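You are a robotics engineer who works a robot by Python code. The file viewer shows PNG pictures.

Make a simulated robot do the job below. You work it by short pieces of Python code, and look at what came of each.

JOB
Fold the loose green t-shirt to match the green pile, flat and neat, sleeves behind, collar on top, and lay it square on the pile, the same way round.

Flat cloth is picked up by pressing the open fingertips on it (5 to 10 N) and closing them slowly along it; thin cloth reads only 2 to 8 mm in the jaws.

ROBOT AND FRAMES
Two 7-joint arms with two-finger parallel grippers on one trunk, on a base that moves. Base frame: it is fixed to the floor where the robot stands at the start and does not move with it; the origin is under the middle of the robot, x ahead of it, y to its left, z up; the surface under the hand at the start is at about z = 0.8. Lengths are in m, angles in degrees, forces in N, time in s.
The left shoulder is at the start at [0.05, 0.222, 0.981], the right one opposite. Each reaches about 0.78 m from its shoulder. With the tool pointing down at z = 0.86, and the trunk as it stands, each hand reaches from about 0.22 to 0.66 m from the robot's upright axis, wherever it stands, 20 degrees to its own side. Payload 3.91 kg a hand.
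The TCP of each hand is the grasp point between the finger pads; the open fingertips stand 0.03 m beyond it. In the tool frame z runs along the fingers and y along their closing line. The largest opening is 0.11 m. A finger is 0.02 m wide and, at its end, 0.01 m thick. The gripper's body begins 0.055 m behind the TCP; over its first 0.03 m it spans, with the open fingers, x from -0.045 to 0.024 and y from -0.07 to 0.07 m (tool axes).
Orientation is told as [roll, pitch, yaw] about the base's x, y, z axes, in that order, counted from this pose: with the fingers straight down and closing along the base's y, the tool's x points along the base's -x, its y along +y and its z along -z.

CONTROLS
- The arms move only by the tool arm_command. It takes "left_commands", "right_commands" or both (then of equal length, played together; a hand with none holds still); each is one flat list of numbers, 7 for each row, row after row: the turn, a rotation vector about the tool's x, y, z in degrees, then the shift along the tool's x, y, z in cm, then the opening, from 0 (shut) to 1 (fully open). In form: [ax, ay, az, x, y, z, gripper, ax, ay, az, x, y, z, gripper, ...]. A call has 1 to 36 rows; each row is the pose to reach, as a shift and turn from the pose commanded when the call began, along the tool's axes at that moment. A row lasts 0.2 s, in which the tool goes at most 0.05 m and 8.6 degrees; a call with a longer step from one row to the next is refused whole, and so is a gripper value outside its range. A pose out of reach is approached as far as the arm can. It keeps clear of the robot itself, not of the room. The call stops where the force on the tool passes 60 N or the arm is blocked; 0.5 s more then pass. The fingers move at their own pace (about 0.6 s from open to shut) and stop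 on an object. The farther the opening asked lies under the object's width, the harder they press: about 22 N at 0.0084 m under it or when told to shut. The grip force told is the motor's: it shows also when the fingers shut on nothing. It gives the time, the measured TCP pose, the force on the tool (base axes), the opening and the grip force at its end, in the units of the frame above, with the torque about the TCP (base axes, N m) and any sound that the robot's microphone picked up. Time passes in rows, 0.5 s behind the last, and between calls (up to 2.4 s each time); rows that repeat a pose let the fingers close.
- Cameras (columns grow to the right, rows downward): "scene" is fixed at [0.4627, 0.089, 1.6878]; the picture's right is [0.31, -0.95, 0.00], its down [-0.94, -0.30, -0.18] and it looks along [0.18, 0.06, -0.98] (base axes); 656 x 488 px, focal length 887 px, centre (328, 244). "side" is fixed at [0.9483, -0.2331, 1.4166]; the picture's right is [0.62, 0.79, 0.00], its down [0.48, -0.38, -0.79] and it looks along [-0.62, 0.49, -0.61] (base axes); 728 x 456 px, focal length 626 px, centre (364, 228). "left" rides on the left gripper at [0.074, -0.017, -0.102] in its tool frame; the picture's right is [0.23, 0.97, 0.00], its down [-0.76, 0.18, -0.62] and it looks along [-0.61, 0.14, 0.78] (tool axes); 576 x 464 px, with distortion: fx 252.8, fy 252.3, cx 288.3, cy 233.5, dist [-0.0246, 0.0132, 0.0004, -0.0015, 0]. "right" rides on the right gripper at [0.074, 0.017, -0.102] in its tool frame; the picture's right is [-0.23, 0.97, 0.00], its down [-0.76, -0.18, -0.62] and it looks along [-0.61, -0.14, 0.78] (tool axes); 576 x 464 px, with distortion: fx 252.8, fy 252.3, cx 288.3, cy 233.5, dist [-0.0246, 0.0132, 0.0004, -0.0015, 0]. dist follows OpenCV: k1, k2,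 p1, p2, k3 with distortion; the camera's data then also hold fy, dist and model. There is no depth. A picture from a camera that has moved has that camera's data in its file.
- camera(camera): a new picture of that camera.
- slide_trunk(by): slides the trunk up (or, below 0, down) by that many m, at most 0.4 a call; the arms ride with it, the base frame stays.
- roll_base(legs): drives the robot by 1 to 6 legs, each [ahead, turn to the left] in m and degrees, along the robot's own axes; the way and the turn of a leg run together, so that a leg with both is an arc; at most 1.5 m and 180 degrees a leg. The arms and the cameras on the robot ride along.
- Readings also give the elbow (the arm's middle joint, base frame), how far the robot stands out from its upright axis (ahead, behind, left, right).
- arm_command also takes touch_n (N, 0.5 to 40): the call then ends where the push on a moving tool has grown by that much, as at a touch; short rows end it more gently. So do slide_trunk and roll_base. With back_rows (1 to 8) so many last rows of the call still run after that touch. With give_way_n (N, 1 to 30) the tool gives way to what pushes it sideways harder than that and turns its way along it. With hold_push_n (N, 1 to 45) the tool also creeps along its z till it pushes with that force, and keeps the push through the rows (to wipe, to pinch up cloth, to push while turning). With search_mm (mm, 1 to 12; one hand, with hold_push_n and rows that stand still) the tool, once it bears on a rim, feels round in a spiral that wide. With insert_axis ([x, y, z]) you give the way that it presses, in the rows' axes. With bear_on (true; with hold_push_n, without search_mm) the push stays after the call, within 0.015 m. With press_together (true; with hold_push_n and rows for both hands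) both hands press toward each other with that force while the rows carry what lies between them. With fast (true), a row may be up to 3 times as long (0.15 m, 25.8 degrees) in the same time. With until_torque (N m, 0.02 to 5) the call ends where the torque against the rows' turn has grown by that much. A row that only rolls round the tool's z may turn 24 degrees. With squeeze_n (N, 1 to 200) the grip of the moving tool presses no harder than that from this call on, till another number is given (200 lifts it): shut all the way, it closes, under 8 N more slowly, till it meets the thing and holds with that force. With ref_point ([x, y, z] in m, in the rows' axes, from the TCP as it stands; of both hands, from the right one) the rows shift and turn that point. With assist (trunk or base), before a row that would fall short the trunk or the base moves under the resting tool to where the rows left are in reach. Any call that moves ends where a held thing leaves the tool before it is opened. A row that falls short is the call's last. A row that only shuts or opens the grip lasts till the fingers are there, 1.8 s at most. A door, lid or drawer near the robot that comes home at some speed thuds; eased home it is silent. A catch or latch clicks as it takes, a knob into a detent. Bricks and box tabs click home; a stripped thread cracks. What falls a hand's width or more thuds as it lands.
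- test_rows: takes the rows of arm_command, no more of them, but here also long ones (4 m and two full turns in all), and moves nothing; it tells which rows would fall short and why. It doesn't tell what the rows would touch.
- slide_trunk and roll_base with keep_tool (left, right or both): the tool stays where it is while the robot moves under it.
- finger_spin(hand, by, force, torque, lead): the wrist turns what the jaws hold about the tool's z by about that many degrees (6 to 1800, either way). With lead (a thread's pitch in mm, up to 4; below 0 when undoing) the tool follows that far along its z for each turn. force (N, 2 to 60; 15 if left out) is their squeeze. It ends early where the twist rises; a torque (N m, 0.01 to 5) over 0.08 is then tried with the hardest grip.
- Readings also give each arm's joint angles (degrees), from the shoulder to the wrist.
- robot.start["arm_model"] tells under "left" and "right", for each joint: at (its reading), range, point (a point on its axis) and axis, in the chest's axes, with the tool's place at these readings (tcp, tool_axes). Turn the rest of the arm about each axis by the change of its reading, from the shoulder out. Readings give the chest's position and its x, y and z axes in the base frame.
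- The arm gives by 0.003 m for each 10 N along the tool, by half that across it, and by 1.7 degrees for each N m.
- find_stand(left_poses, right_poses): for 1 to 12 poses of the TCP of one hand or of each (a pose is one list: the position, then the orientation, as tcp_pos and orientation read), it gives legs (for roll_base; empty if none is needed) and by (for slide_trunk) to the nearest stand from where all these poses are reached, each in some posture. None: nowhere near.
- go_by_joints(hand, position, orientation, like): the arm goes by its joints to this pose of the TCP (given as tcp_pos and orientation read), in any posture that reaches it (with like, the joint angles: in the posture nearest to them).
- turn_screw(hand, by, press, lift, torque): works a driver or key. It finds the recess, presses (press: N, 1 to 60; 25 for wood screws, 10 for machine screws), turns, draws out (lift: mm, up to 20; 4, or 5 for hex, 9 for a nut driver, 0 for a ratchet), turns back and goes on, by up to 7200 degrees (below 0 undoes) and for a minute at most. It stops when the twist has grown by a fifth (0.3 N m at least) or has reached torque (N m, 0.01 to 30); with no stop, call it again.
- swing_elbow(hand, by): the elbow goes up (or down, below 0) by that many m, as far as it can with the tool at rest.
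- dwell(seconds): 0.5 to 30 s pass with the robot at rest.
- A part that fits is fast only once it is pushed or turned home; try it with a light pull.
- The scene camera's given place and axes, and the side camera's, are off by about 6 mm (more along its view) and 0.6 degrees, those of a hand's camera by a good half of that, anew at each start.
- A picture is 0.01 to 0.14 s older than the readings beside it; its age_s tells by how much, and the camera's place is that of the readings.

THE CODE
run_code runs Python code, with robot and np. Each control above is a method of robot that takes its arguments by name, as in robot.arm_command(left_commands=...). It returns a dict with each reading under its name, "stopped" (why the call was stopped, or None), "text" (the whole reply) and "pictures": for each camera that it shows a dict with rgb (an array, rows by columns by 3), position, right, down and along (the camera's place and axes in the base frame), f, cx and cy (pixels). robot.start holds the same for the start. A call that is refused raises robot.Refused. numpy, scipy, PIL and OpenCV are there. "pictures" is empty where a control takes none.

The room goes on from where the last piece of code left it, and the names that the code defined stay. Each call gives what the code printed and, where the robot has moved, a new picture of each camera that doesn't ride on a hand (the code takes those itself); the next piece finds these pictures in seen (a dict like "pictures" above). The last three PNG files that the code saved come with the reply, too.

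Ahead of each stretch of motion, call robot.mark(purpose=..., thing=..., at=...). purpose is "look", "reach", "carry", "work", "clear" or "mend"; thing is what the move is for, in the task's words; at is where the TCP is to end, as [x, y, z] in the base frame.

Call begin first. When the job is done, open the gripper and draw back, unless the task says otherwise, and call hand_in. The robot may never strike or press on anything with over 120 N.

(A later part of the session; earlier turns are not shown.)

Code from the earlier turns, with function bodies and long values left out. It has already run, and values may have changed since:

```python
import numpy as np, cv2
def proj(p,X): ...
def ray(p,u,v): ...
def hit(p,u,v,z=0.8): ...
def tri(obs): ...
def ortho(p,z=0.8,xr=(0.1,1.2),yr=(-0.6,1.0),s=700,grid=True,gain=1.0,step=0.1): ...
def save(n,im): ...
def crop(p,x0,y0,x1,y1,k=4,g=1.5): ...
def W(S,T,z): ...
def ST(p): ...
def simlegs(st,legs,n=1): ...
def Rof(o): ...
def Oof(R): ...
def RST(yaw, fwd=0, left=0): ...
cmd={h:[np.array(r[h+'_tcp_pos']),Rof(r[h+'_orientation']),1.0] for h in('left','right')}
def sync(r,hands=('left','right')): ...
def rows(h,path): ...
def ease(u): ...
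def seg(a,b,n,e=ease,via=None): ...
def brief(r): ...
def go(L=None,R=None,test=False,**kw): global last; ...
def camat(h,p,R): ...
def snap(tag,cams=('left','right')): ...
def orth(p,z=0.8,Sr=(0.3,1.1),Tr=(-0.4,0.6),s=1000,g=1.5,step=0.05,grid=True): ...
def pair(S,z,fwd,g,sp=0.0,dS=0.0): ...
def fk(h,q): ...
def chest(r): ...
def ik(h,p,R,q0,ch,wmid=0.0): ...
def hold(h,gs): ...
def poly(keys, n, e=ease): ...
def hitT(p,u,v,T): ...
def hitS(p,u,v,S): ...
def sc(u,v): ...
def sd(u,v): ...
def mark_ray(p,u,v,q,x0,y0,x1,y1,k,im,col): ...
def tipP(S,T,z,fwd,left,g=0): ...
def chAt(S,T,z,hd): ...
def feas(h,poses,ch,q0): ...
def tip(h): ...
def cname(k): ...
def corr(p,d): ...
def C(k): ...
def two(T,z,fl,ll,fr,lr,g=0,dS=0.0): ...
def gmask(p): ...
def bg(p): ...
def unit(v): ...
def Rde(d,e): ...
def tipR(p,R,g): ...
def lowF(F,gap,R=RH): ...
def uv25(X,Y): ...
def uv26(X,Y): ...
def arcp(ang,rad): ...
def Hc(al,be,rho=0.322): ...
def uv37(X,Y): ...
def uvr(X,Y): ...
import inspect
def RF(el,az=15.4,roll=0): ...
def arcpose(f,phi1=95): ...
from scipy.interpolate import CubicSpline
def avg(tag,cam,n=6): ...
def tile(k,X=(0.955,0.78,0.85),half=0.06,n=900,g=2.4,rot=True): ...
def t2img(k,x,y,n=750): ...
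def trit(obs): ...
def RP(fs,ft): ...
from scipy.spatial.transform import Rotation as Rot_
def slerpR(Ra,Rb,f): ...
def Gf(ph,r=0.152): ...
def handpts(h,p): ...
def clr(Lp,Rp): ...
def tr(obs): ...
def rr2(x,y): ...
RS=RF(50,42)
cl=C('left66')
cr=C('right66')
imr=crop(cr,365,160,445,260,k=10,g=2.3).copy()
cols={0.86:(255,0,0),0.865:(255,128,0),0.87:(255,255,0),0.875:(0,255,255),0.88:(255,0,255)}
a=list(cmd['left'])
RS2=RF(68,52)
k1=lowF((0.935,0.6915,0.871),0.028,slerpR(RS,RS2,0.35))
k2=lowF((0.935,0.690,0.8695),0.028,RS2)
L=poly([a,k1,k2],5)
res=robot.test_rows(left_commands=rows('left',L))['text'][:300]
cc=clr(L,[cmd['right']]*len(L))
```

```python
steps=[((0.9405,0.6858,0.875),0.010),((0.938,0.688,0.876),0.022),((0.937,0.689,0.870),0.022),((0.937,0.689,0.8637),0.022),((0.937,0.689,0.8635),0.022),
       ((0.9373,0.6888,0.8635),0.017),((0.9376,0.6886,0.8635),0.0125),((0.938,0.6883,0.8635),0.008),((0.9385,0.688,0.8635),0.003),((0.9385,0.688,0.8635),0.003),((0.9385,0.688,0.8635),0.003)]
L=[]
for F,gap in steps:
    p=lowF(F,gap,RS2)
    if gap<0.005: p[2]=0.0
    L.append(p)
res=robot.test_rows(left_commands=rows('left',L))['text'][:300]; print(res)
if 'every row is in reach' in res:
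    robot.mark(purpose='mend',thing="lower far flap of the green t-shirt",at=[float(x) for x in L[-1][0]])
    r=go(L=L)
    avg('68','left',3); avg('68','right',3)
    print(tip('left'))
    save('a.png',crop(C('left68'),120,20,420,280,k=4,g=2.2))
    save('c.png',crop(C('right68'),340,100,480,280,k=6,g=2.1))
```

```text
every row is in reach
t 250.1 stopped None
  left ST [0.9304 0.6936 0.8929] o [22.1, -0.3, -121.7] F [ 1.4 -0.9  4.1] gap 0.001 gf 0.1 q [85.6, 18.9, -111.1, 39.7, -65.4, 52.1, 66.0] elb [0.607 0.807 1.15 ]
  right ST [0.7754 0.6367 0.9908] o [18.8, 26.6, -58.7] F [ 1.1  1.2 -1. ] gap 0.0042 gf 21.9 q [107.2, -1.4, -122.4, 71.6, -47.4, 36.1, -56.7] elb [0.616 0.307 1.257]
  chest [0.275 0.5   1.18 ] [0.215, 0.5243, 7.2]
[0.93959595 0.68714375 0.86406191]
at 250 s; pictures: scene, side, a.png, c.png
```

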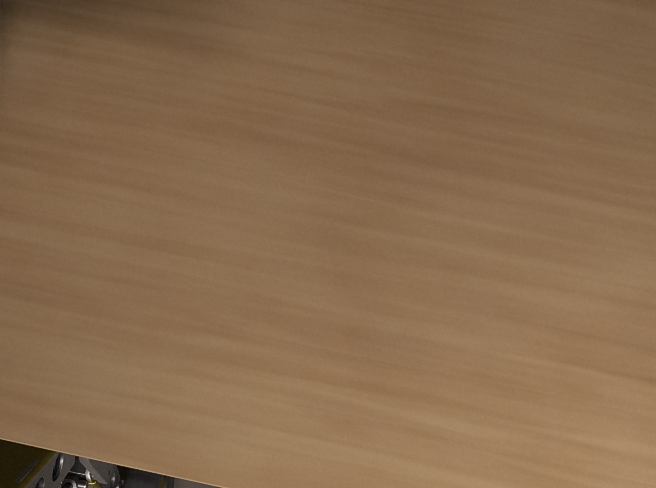

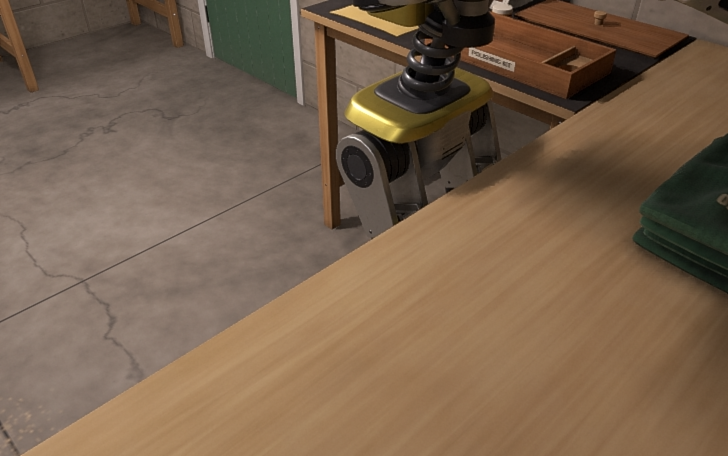

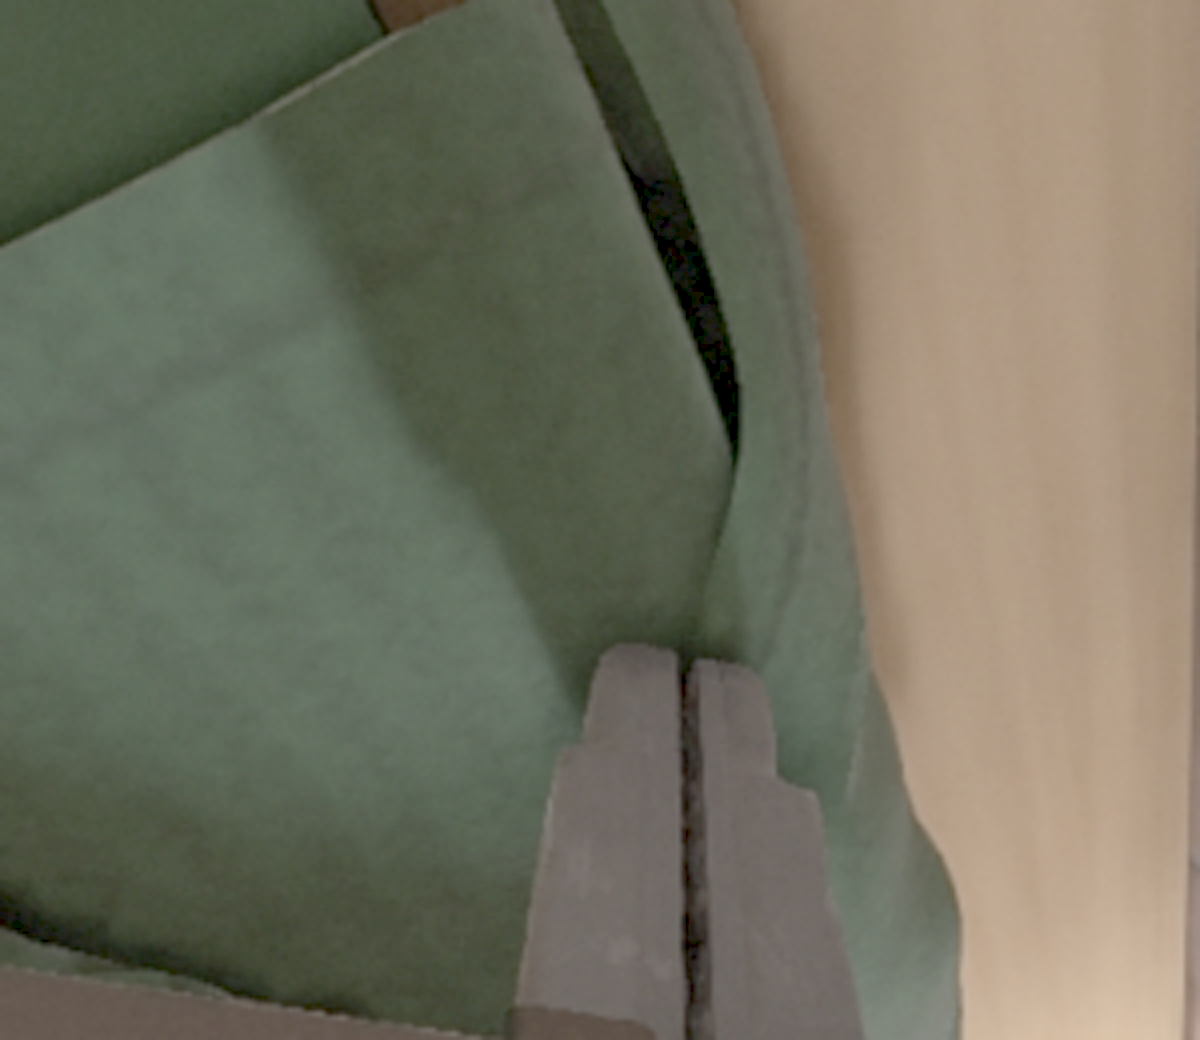

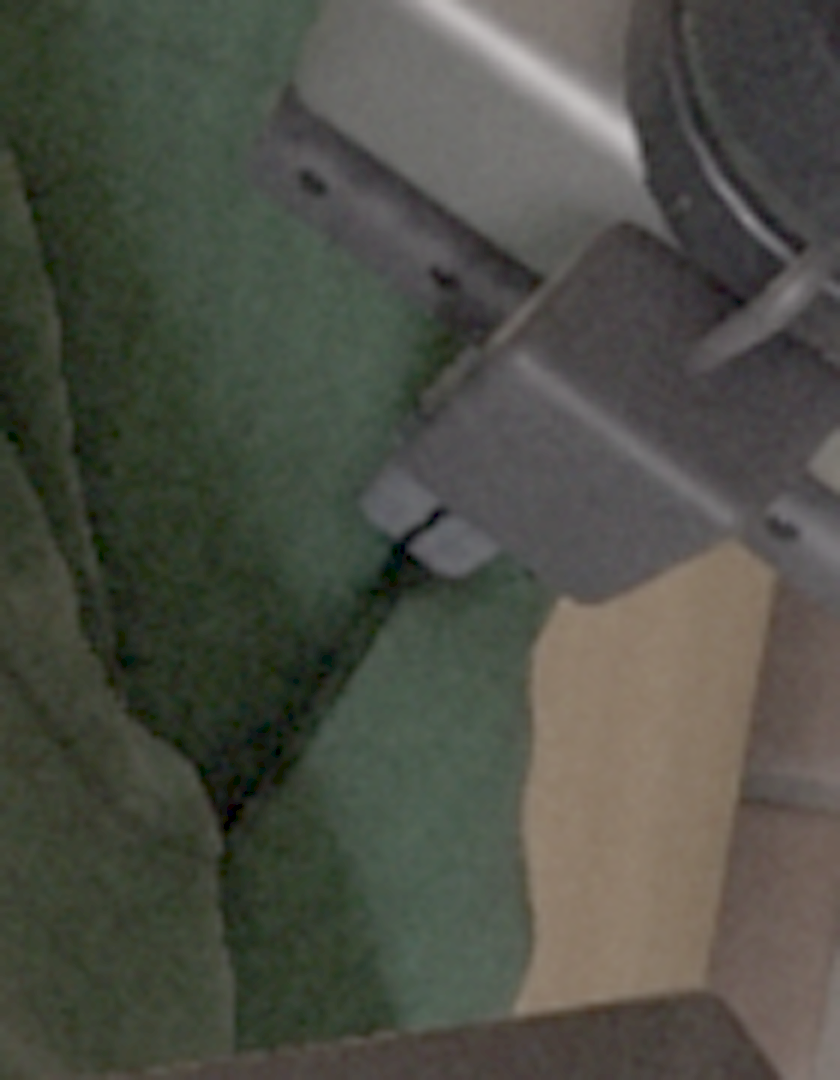

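```python
a=list(cmd['left']); b=tipR((0.937,0.688,0.879),RS2,0.0)
L=seg(a,b,3)
robot.mark(purpose='mend',thing="lower far flap of the green t-shirt",at=[float(x) for x in b[0]])
r=go(L=L)
avg('69','left',3); avg('69','right',3)
save('a.png',crop(C('left69'),120,20,420,280,k=4,g=2.2))
save('c.png',crop(C('right69'),340,100,480,280,k=6,g=2.1))
```

```text
t 251.3 stopped None
  left ST [0.9272 0.6949 0.9056] o [21.7, 0.0, -121.7] F [1.6 0.  0.9] gap 0.0 gf 17.0 q [87.8, 20.5, -111.9, 43.5, -66.4, 52.6, 68.4] elb [0.605 0.815 1.161]
  right ST [0.7756 0.6369 0.9908] o [18.8, 26.6, -58.8] F [ 1.1  1.3 -0.9] gap 0.0042 gf 22.3 q [107.2, -1.3, -122.4, 71.6, -47.4, 36.1, -56.7] elb [0.616 0.307 1.257]
  chest [0.275 0.5   1.18 ] [0.215, 0.5243, 7.3]
at 251 s; pictures: scene, side, a.png, c.png
```

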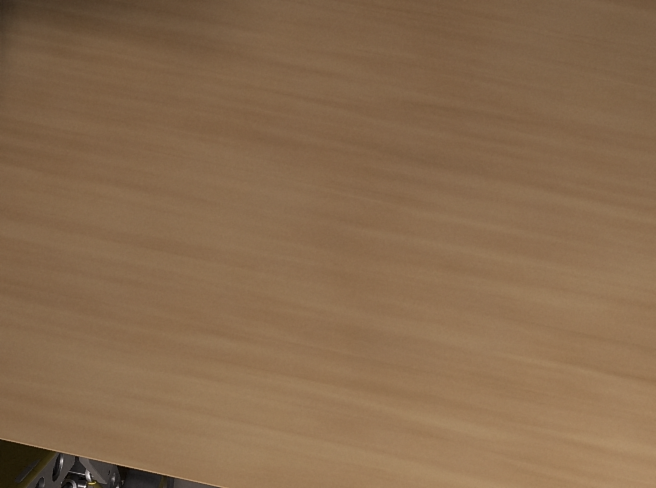

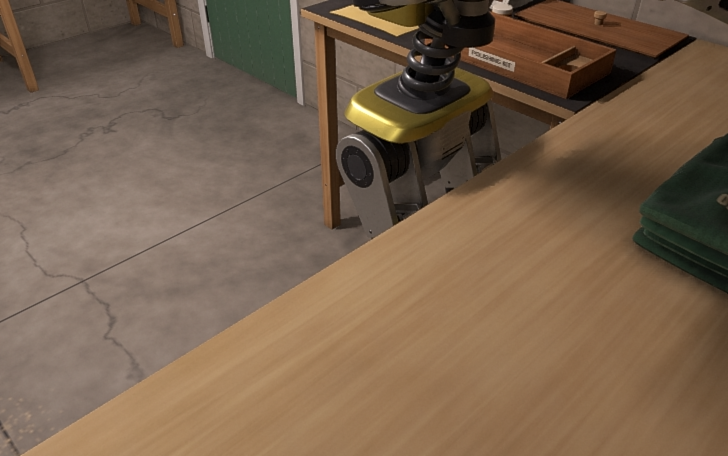

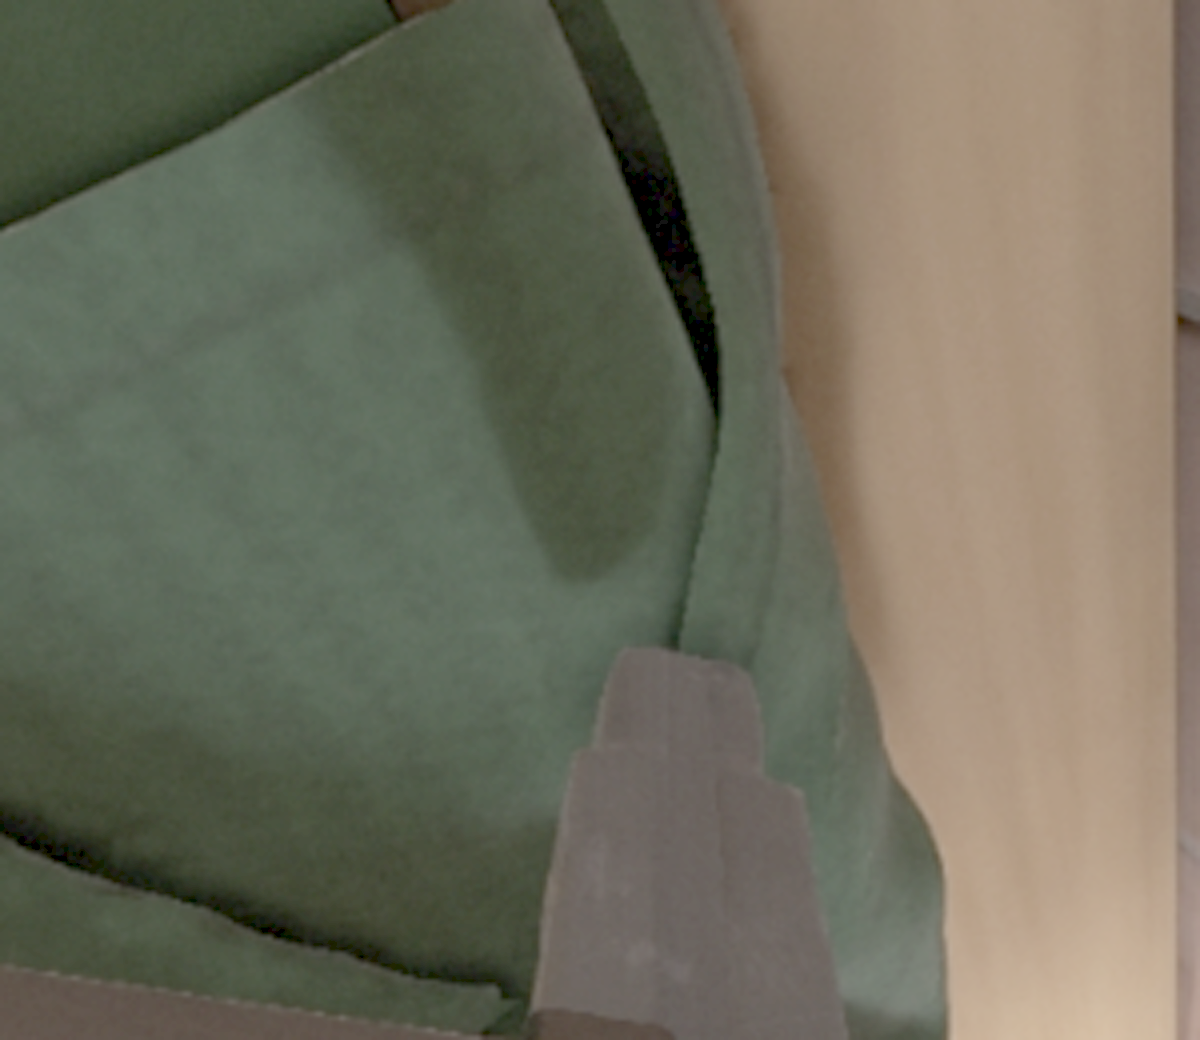

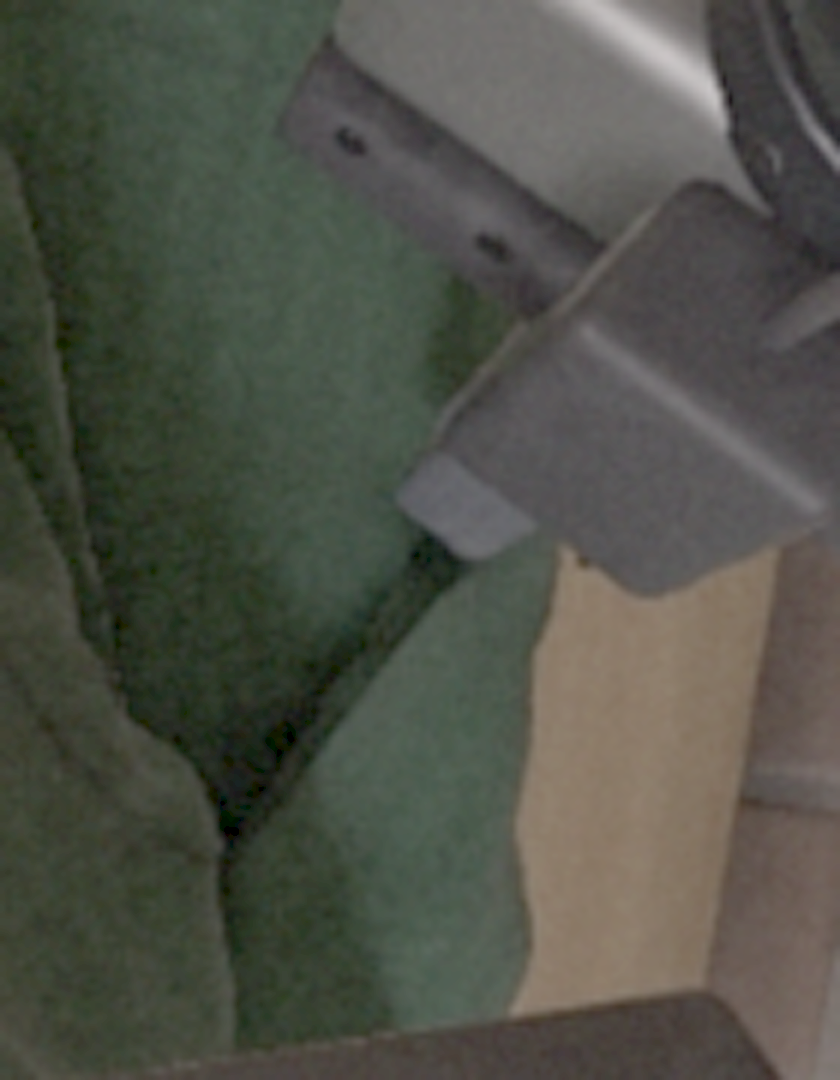

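```python
a=list(cmd['left'])
RH=RP(17,0)
pH=tipR((0.934,0.753,0.8645),RH,0.36)
k1=tipR((0.934,0.725,0.893),slerpR(a[1],RH,0.55),0.25)
k2=tipR((0.934,0.753,0.882),RH,0.36)
L=poly([a,k1,k2,pH],13)
res=robot.test_rows(left_commands=rows('left',L))['text'][:300]; print(res)
cc=clr(L,[cmd['right']]*len(L)); print(cc)
print([np.round(ST(p[0]+p[1][:,2]*0.03),3).tolist() for p in L])
print(max(np.degrees(np.linalg.norm(Rot_.from_matrix(p[1].T@q[1]).as_rotvec())) for p,q in zip([cmd['left']]+L[:-1],L)))
if 'every row is in reach' in res and min(cc)>0.025:
    robot.mark(purpose='mend',thing="hem of the green t-shirt at the far corner",at=[float(x) for x in pH[0]])
    r=go(L=L)
    avg('70','left',3)
    save('a.png',crop(C('left70'),150,60,576,290,k=3,g=2.2))
```

```text
every row is in reach
[0.06, 0.064, 0.065, 0.066, 0.067, 0.069, 0.074, 0.071, 0.069, 0.069, 0.068, 0.067, 0.067]
[[0.937, 0.692, 0.88], [0.936, 0.697, 0.882], [0.936, 0.703, 0.885], [0.935, 0.71, 0.887], [0.934, 0.717, 0.89], [0.934, 0.725, 0.893], [0.934, 0.733, 0.89], [0.934, 0.741, 0.887], [0.934, 0.749, 0.884], [0.934, 0.753, 0.879], [0.934, 0.753, 0.873], [0.934, 0.753, 0.868], [0.934, 0.753, 0.864]]
7.163924826484847
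t 254.4 stopped None
  left ST [0.9245 0.753  0.8926] o [-0.1, 16.7, -174.0] F [-0.4  1.2  2.8] gap 0.0403 gf 0.0 q [88.0, 21.4, -115.2, 43.2, -78.0, 55.5, 20.8] elb [0.603 0.821 1.161]
  right ST [0.7754 0.6369 0.9908] o [18.8, 26.6, -58.7] F [ 1.1  0.9 -0.7] gap 0.0042 gf 21.8 q [107.2, -1.4, -122.4, 71.6, -47.4, 36.1, -56.7] elb [0.616 0.307 1.257]
  chest [0.275 0.501 1.18 ] [0.215, 0.5243, 7.3]
at 254 s; pictures: scene, side, a.png
```

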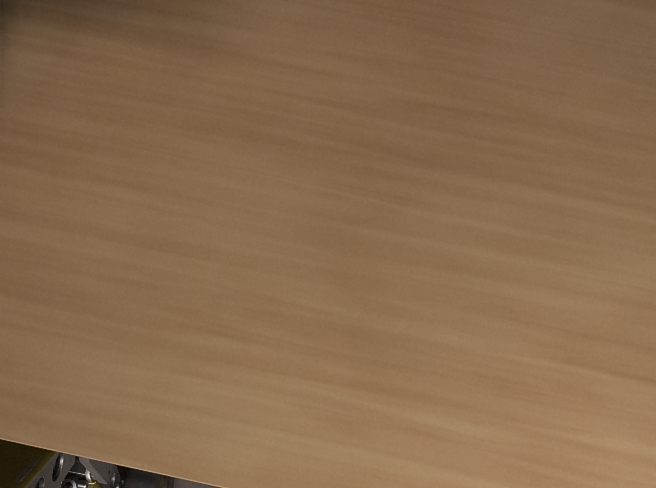

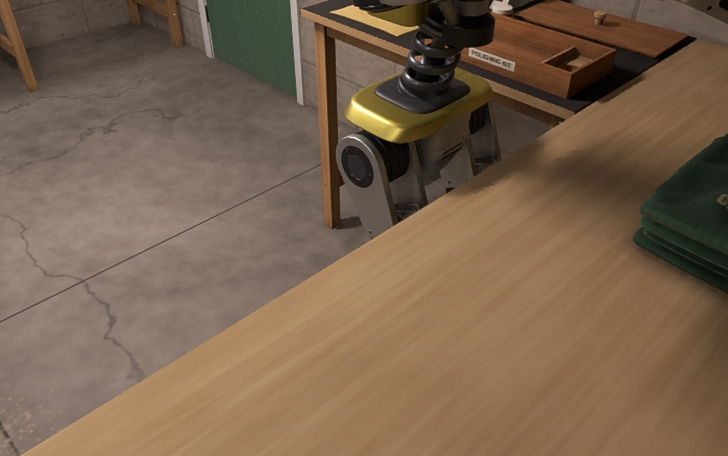

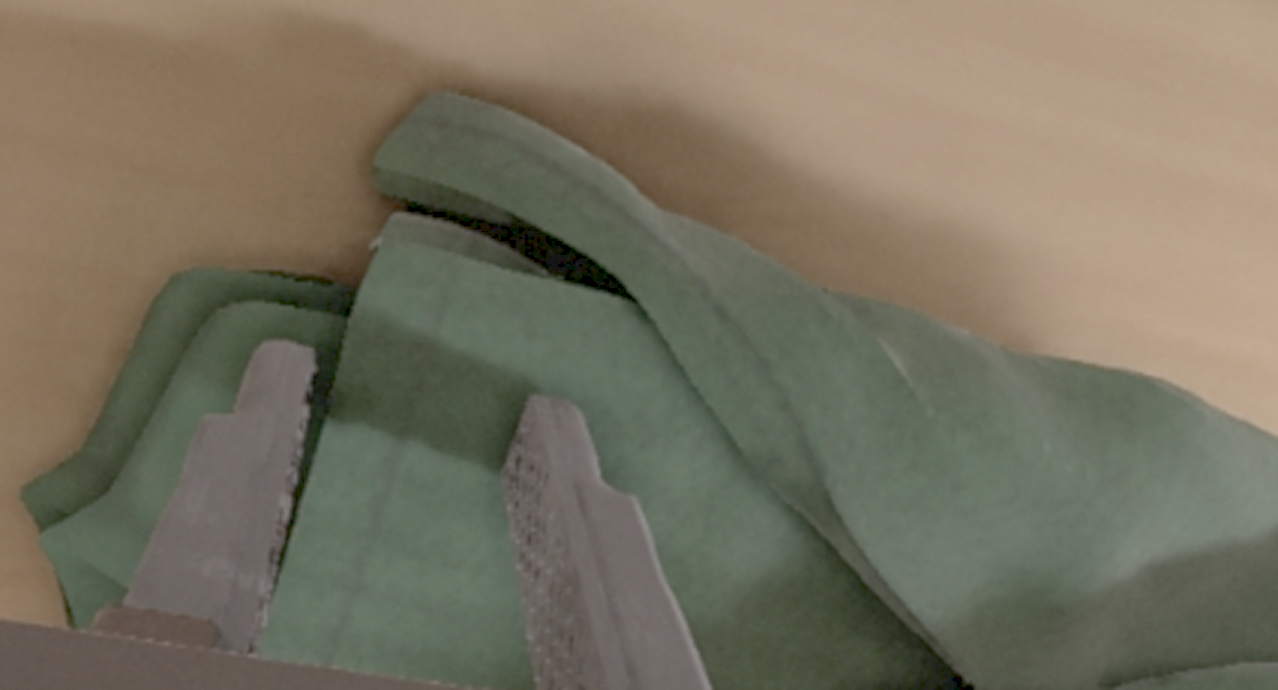

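```python
save('a.png',orth(C('left70'),0.86,(0.88,1.02),(0.58,0.84),4500,g=2.2,step=0.02))
print(tr([('left70',150+375/3,60+165/3),('left55',258+187/9,107+335/9)]))
```

```text
(array([0.9708, 0.7682, 0.7855]), [[-2.4, 10.2], [2.1, -8.2]])
at 254 s; pictures: a.png
```

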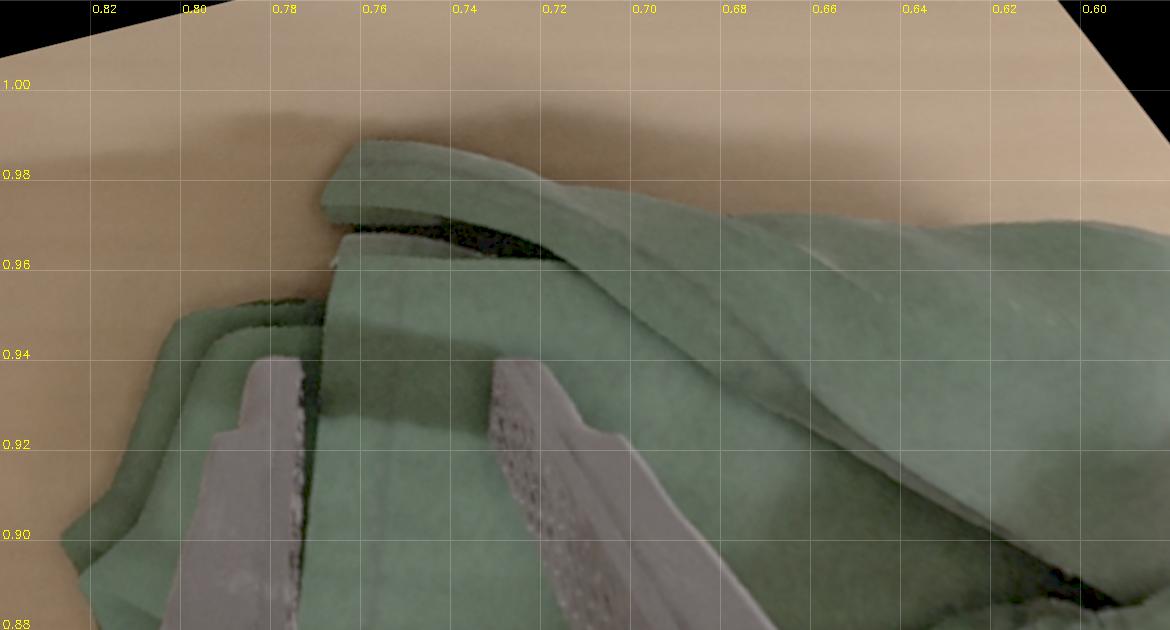

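```python
a=list(cmd['left'])
gs=[0.36,0.36,0.36,0.31,0.26,0.21,0.16,0.11,0.06,0,0,0,0]
L=[[a[0].copy(),a[1],g] for g in gs]
robot.mark(purpose='mend',thing="hem of the green t-shirt at the far corner",at=[float(x) for x in a[0]])
r=go(L=L,hold_push_n=6)
print(tip('left'), np.round(ST(r['left_tcp_pos']),4), np.round(ST(cmd['left'][0]),4))
avg('71','left',3); avg('71','right',2)
save('a.png',crop(C('left71'),150,60,576,290,k=3,g=2.2))
save('c.png',crop(C('right71'),120,0,480,300,k=3,g=1.9))
```

```text
t 257.2 stopped None
  left ST [0.9248 0.752  0.8922] o [0.3, 17.1, -174.0] F [0.4 0.1 5.3] gap 0.0021 gf 18.1 q [87.9, 21.8, -115.0, 43.6, -78.1, 54.8, 20.8] elb [0.602 0.822 1.161]
  right ST [0.775  0.6364 0.9911] o [18.8, 26.6, -58.7] F [ 1.1  0.8 -0.3] gap 0.0042 gf 22.5 q [107.2, -1.3, -122.4, 71.7, -47.5, 36.0, -56.7] elb [0.616 0.307 1.257]
  chest [0.275 0.5   1.18 ] [0.215, 0.5243, 7.3]
[0.934  0.753  0.8645] [0.9248 0.752  0.8922] [0.9252 0.753  0.8932]
at 257 s; pictures: scene, side, a.png, c.png
```

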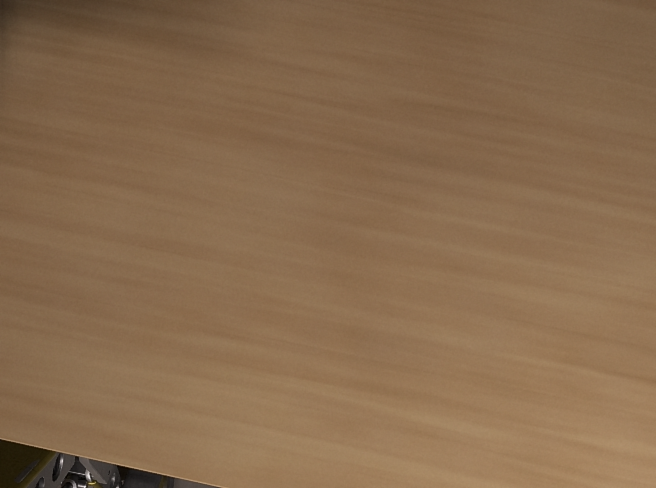

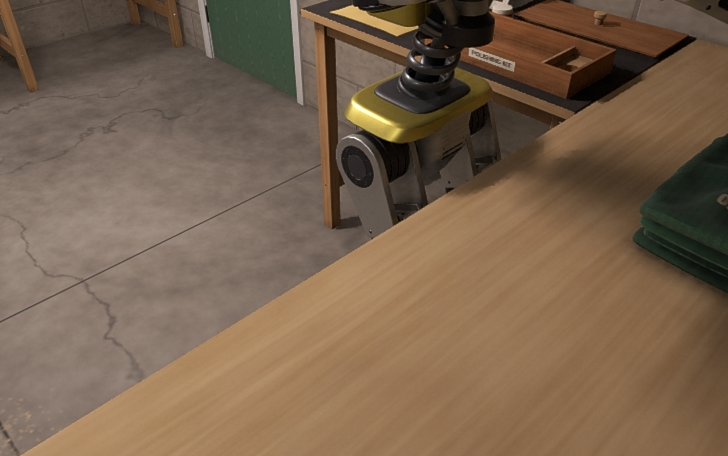

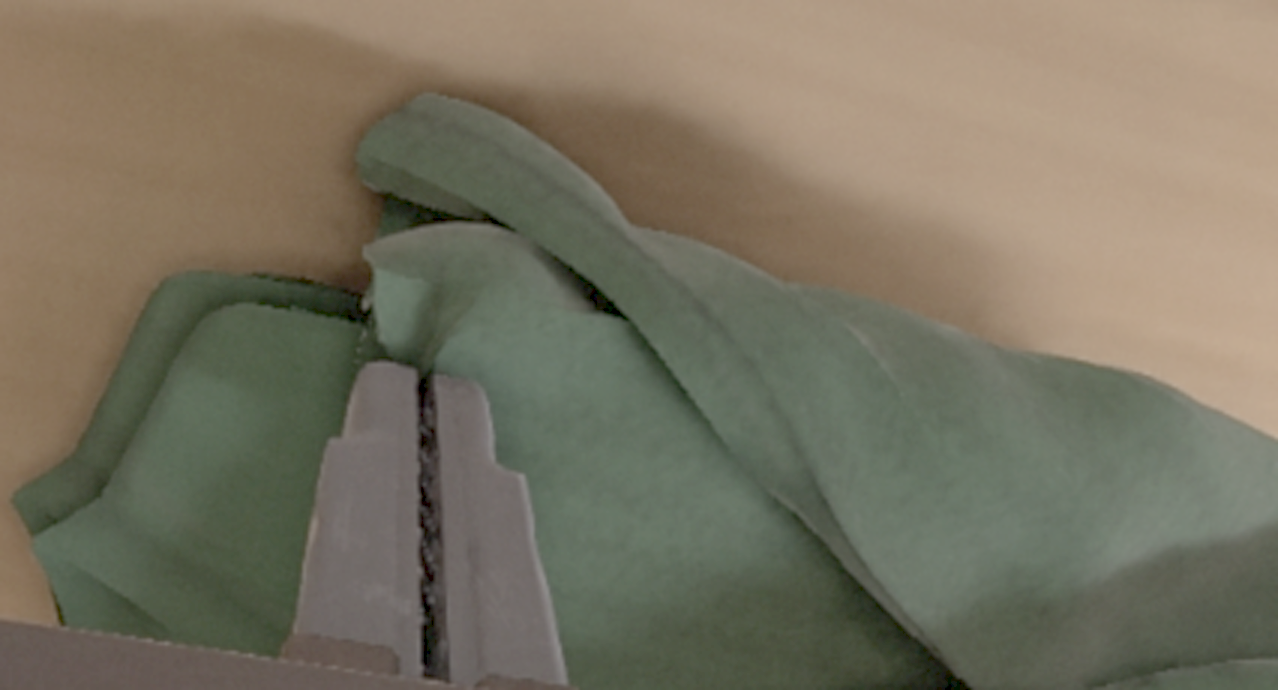

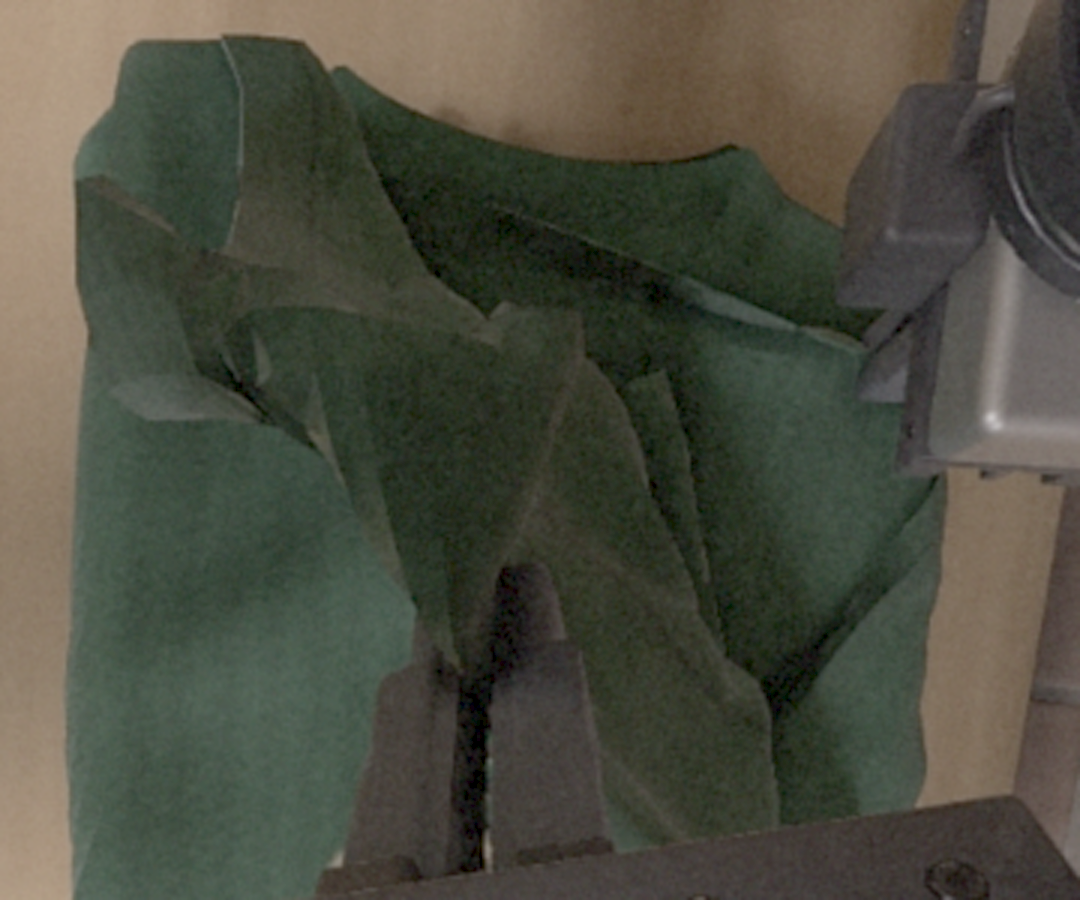

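```python
sync(r,('left',)); cmd['left'][2]=0.0
a=list(cmd['left']); print(tip('left'))
RE=RP(2,38)
K=np.array([tip('left'),(0.921,0.757,0.888),(0.895,0.762,0.915),(0.866,0.766,0.915)])
s=np.r_[0,np.cumsum(np.linalg.norm(np.diff(K,axis=0),axis=1))]; cs=CubicSpline(s/s[-1],K,bc_type='natural')
L=[tipR(tuple(cs(ease(t))),slerpR(a[1],RE,ease(t)),0.0) for t in np.linspace(0,1,12)[1:]]
res=robot.test_rows(left_commands=rows('left',L))['text'][:300]; print(res)
cc=clr(L,[cmd['right']]*len(L)); print(cc)
if 'every row is in reach' in res and min(cc)>0.025:
    robot.mark(purpose='mend',thing="hem of the green t-shirt at the far corner",at=[float(x) for x in L[-1][0]])
    r=go(L=L)
    avg('72','left',3); avg('72','right',3)
    save('a.png',crop(C('left72'),100,0,500,290,k=3,g=2.2))
    save('c.png',crop(C('right72'),120,0,480,300,k=3,g=1.9))
```

```text
[0.93364728 0.75183001 0.8635266 ]
every row is in reach
[0.074, 0.075, 0.08, 0.083, 0.086, 0.092, 0.099, 0.104, 0.109, 0.113, 0.116]
t 259.8 stopped None
  left ST [0.8654 0.7851 0.9368] o [37.5, 0.9, -172.9] F [0.8 1.5 1.2] gap 0.0021 gf 18.0 q [81.2, 32.1, -93.2, 30.7, -49.1, 81.9, -8.0] elb [0.579 0.869 1.138]
  right ST [0.7752 0.6367 0.9909] o [18.8, 26.6, -58.7] F [ 0.7  1.1 -0.7] gap 0.0042 gf 21.9 q [107.3, -1.3, -122.4, 71.7, -47.5, 36.0, -56.7] elb [0.616 0.307 1.258]
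  chest [0.275 0.501 1.18 ] [0.215, 0.5243, 7.2]
at 260 s; pictures: scene, side, a.png, c.png
```

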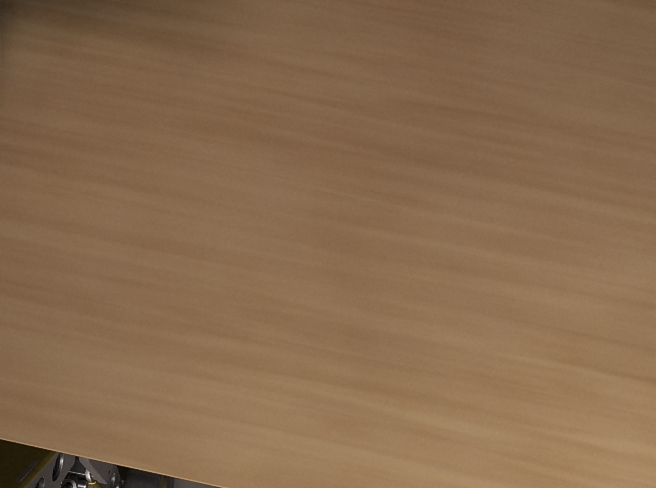

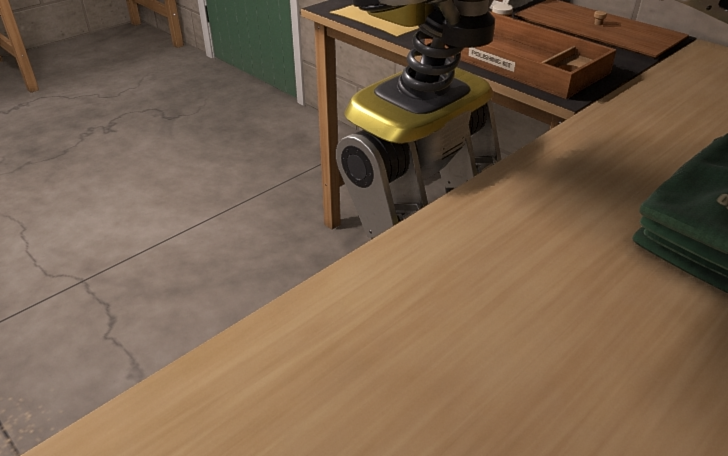

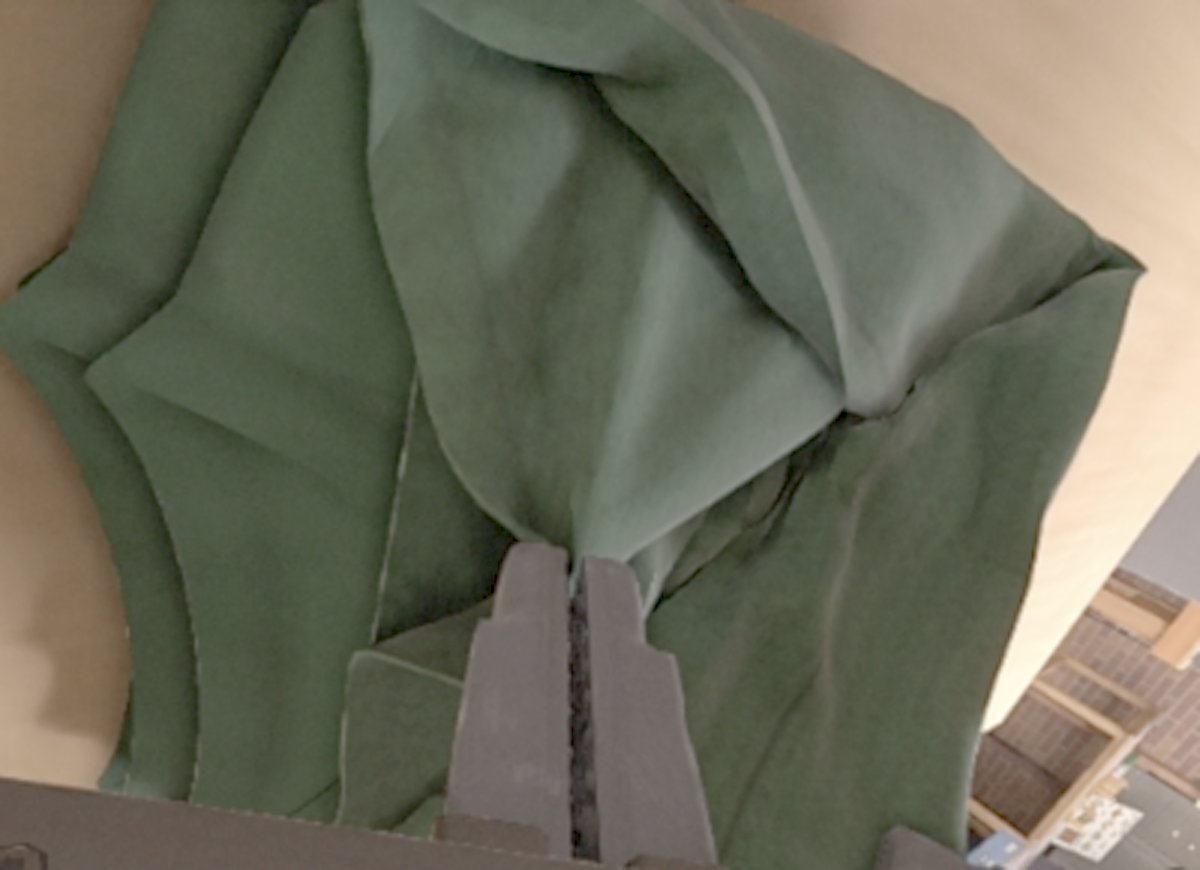

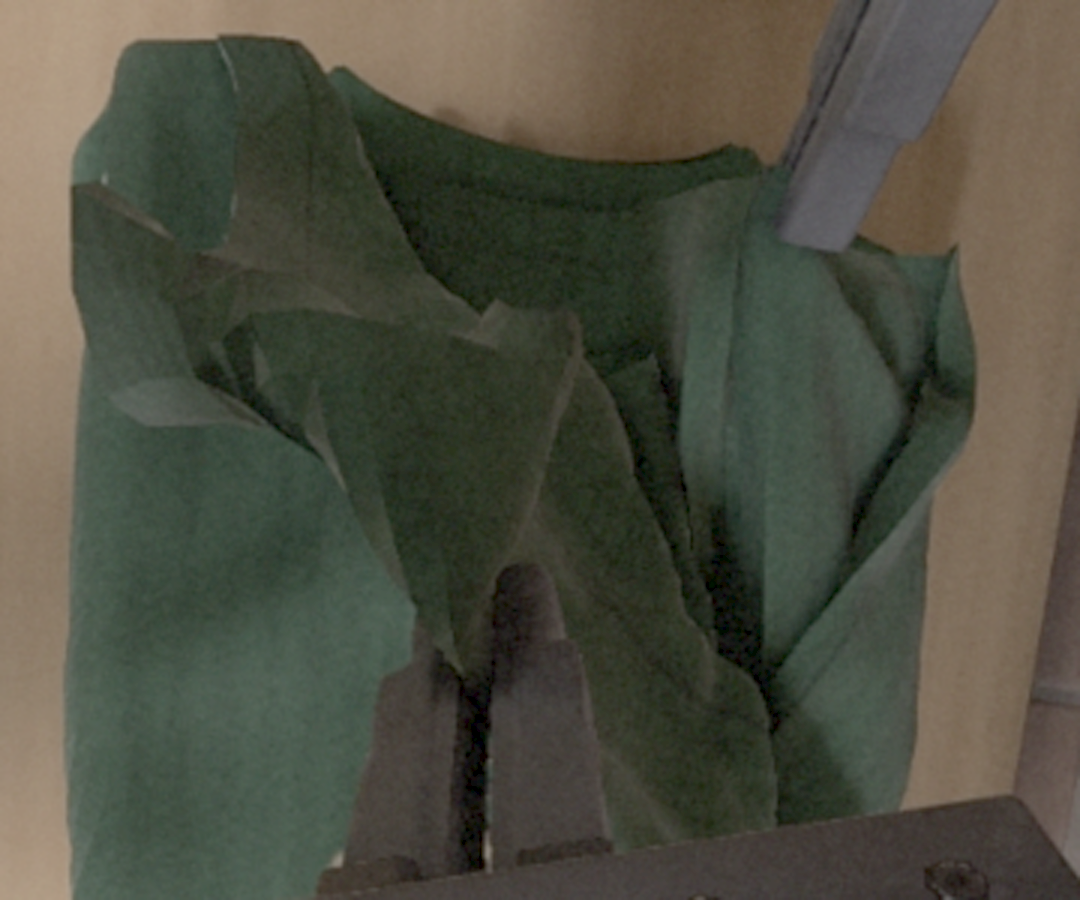

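```python
avg('72','right',8)
save('a.png',crop(C('right72'),330,50,470,260,k=5,g=2.2))
cl=C('left72'); cr=C('right72')
for name,(xl,yl),(xr,yr) in [('notch',(600,75),(925,385)),('root',(845,408),(775,680))]:
    print(name,tr([('left72',100+xl/3,yl/3),('right72',120+xr/3,yr/3)]))
for z in [0.86,0.87,0.88,0.89]: print(z,np.round(ST(hit(cr,120+957/3,243/3,z)),3),np.round(ST(hit(cr,120+975/3,400/3,z)),3))
save('b.png',orth(cl,0.865,(0.78,0.98),(0.58,0.84),4000,g=2.2,step=0.02))
```

```text
notch (array([0.947 , 0.7436, 0.8631]), [[0.2, -0.2], [-0.2, -0.1]])
root (array([0.8908, 0.6341, 0.8779]), [[0.8, -0.5], [-0.7, -0.4]])
0.86 [0.955 0.795 0.86 ] [0.972 0.742 0.86 ]
0.87 [0.947 0.79  0.87 ] [0.963 0.738 0.87 ]
0.88 [0.939 0.784 0.88 ] [0.954 0.735 0.88 ]
0.89 [0.931 0.779 0.89 ] [0.946 0.732 0.89 ]
at 260 s; pictures: a.png, b.png
```

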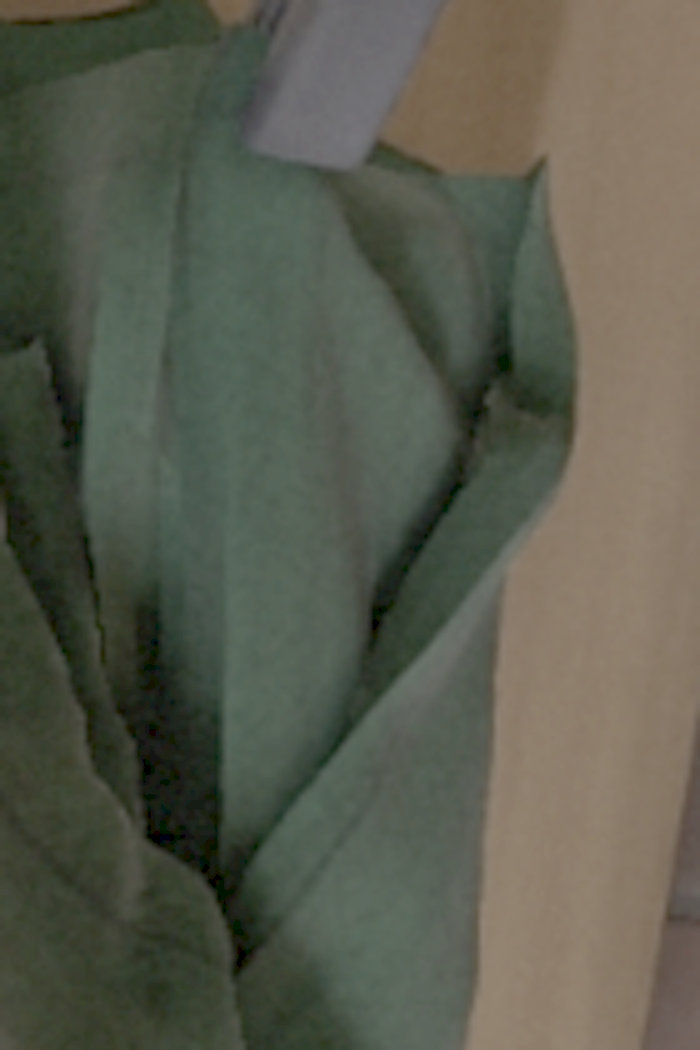

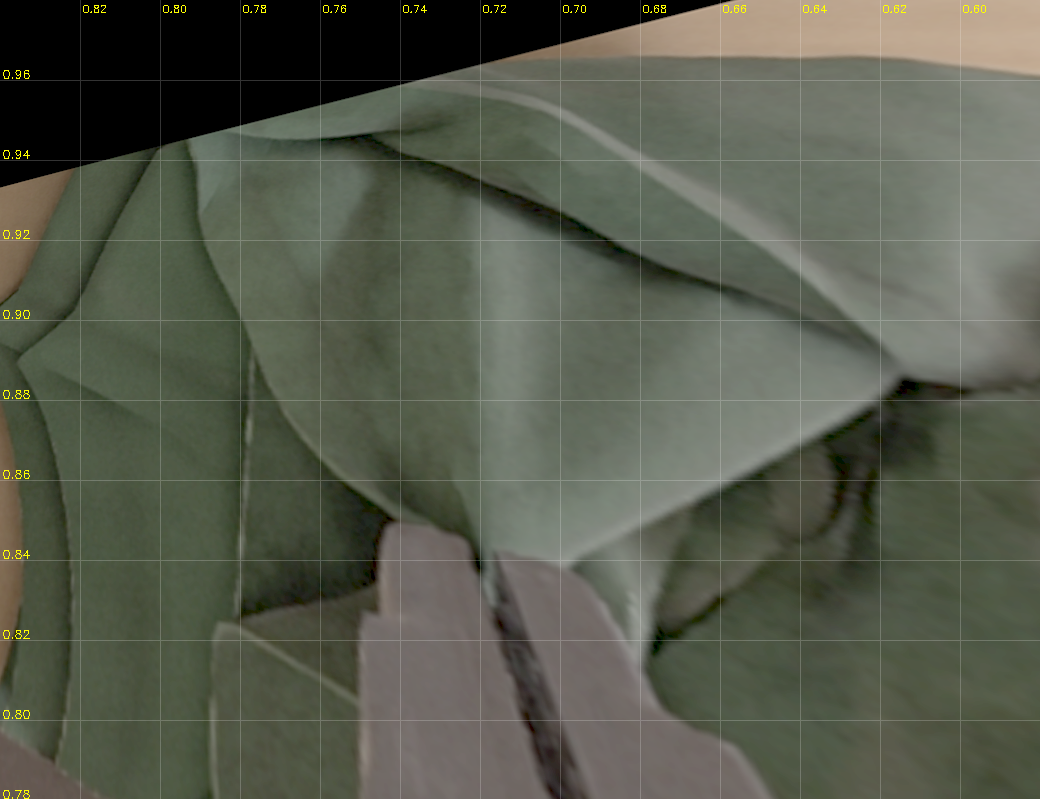

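```python
a=list(cmd['left'])
b=tipR((0.832,0.770,0.885),RP(4,40),0.0); via=tipR((0.844,0.768,0.907),RP(4,40),0.0)
L=seg(a,b,6,via=via[0])
res=robot.test_rows(left_commands=rows('left',L))['text'][:300]; print(res)
cc=clr(L,[cmd['right']]*len(L)); print(cc)
if 'every row is in reach' in res and min(cc)>0.025:
    robot.mark(purpose='mend',thing="hem of the green t-shirt at the far corner",at=[float(x) for x in L[-1][0]])
    r=go(L=L)
    avg('73','left',3); avg('73','right',6)
    save('a.png',crop(C('left73'),100,0,500,290,k=3,g=2.2))
    save('c.png',crop(C('right73'),300,30,470,280,k=4,g=2.1))
    save('b.png',orth(C('right73'),0.868,(0.78,1.0),(0.58,0.84),4000,g=2.1,step=0.02))
```

```text
every row is in reach
[0.114, 0.112, 0.11, 0.109, 0.108, 0.108]
t 261.5 stopped None
  left ST [0.8305 0.7905 0.9063] o [39.7, 2.0, -171.8] F [-0.7  0.8  2.8] gap 0.0021 gf 17.5 q [76.8, 43.4, -92.3, 49.5, -48.6, 72.4, -5.4] elb [0.542 0.917 1.126]
  right ST [0.7753 0.6366 0.9909] o [18.8, 26.6, -58.8] F [ 0.5  1.1 -0.8] gap 0.0042 gf 22.4 q [107.2, -1.3, -122.4, 71.7, -47.5, 36.0, -56.7] elb [0.616 0.307 1.258]
  chest [0.275 0.5   1.18 ] [0.215, 0.5243, 7.2]
at 262 s; pictures: scene, side, a.png, c.png, b.png
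```

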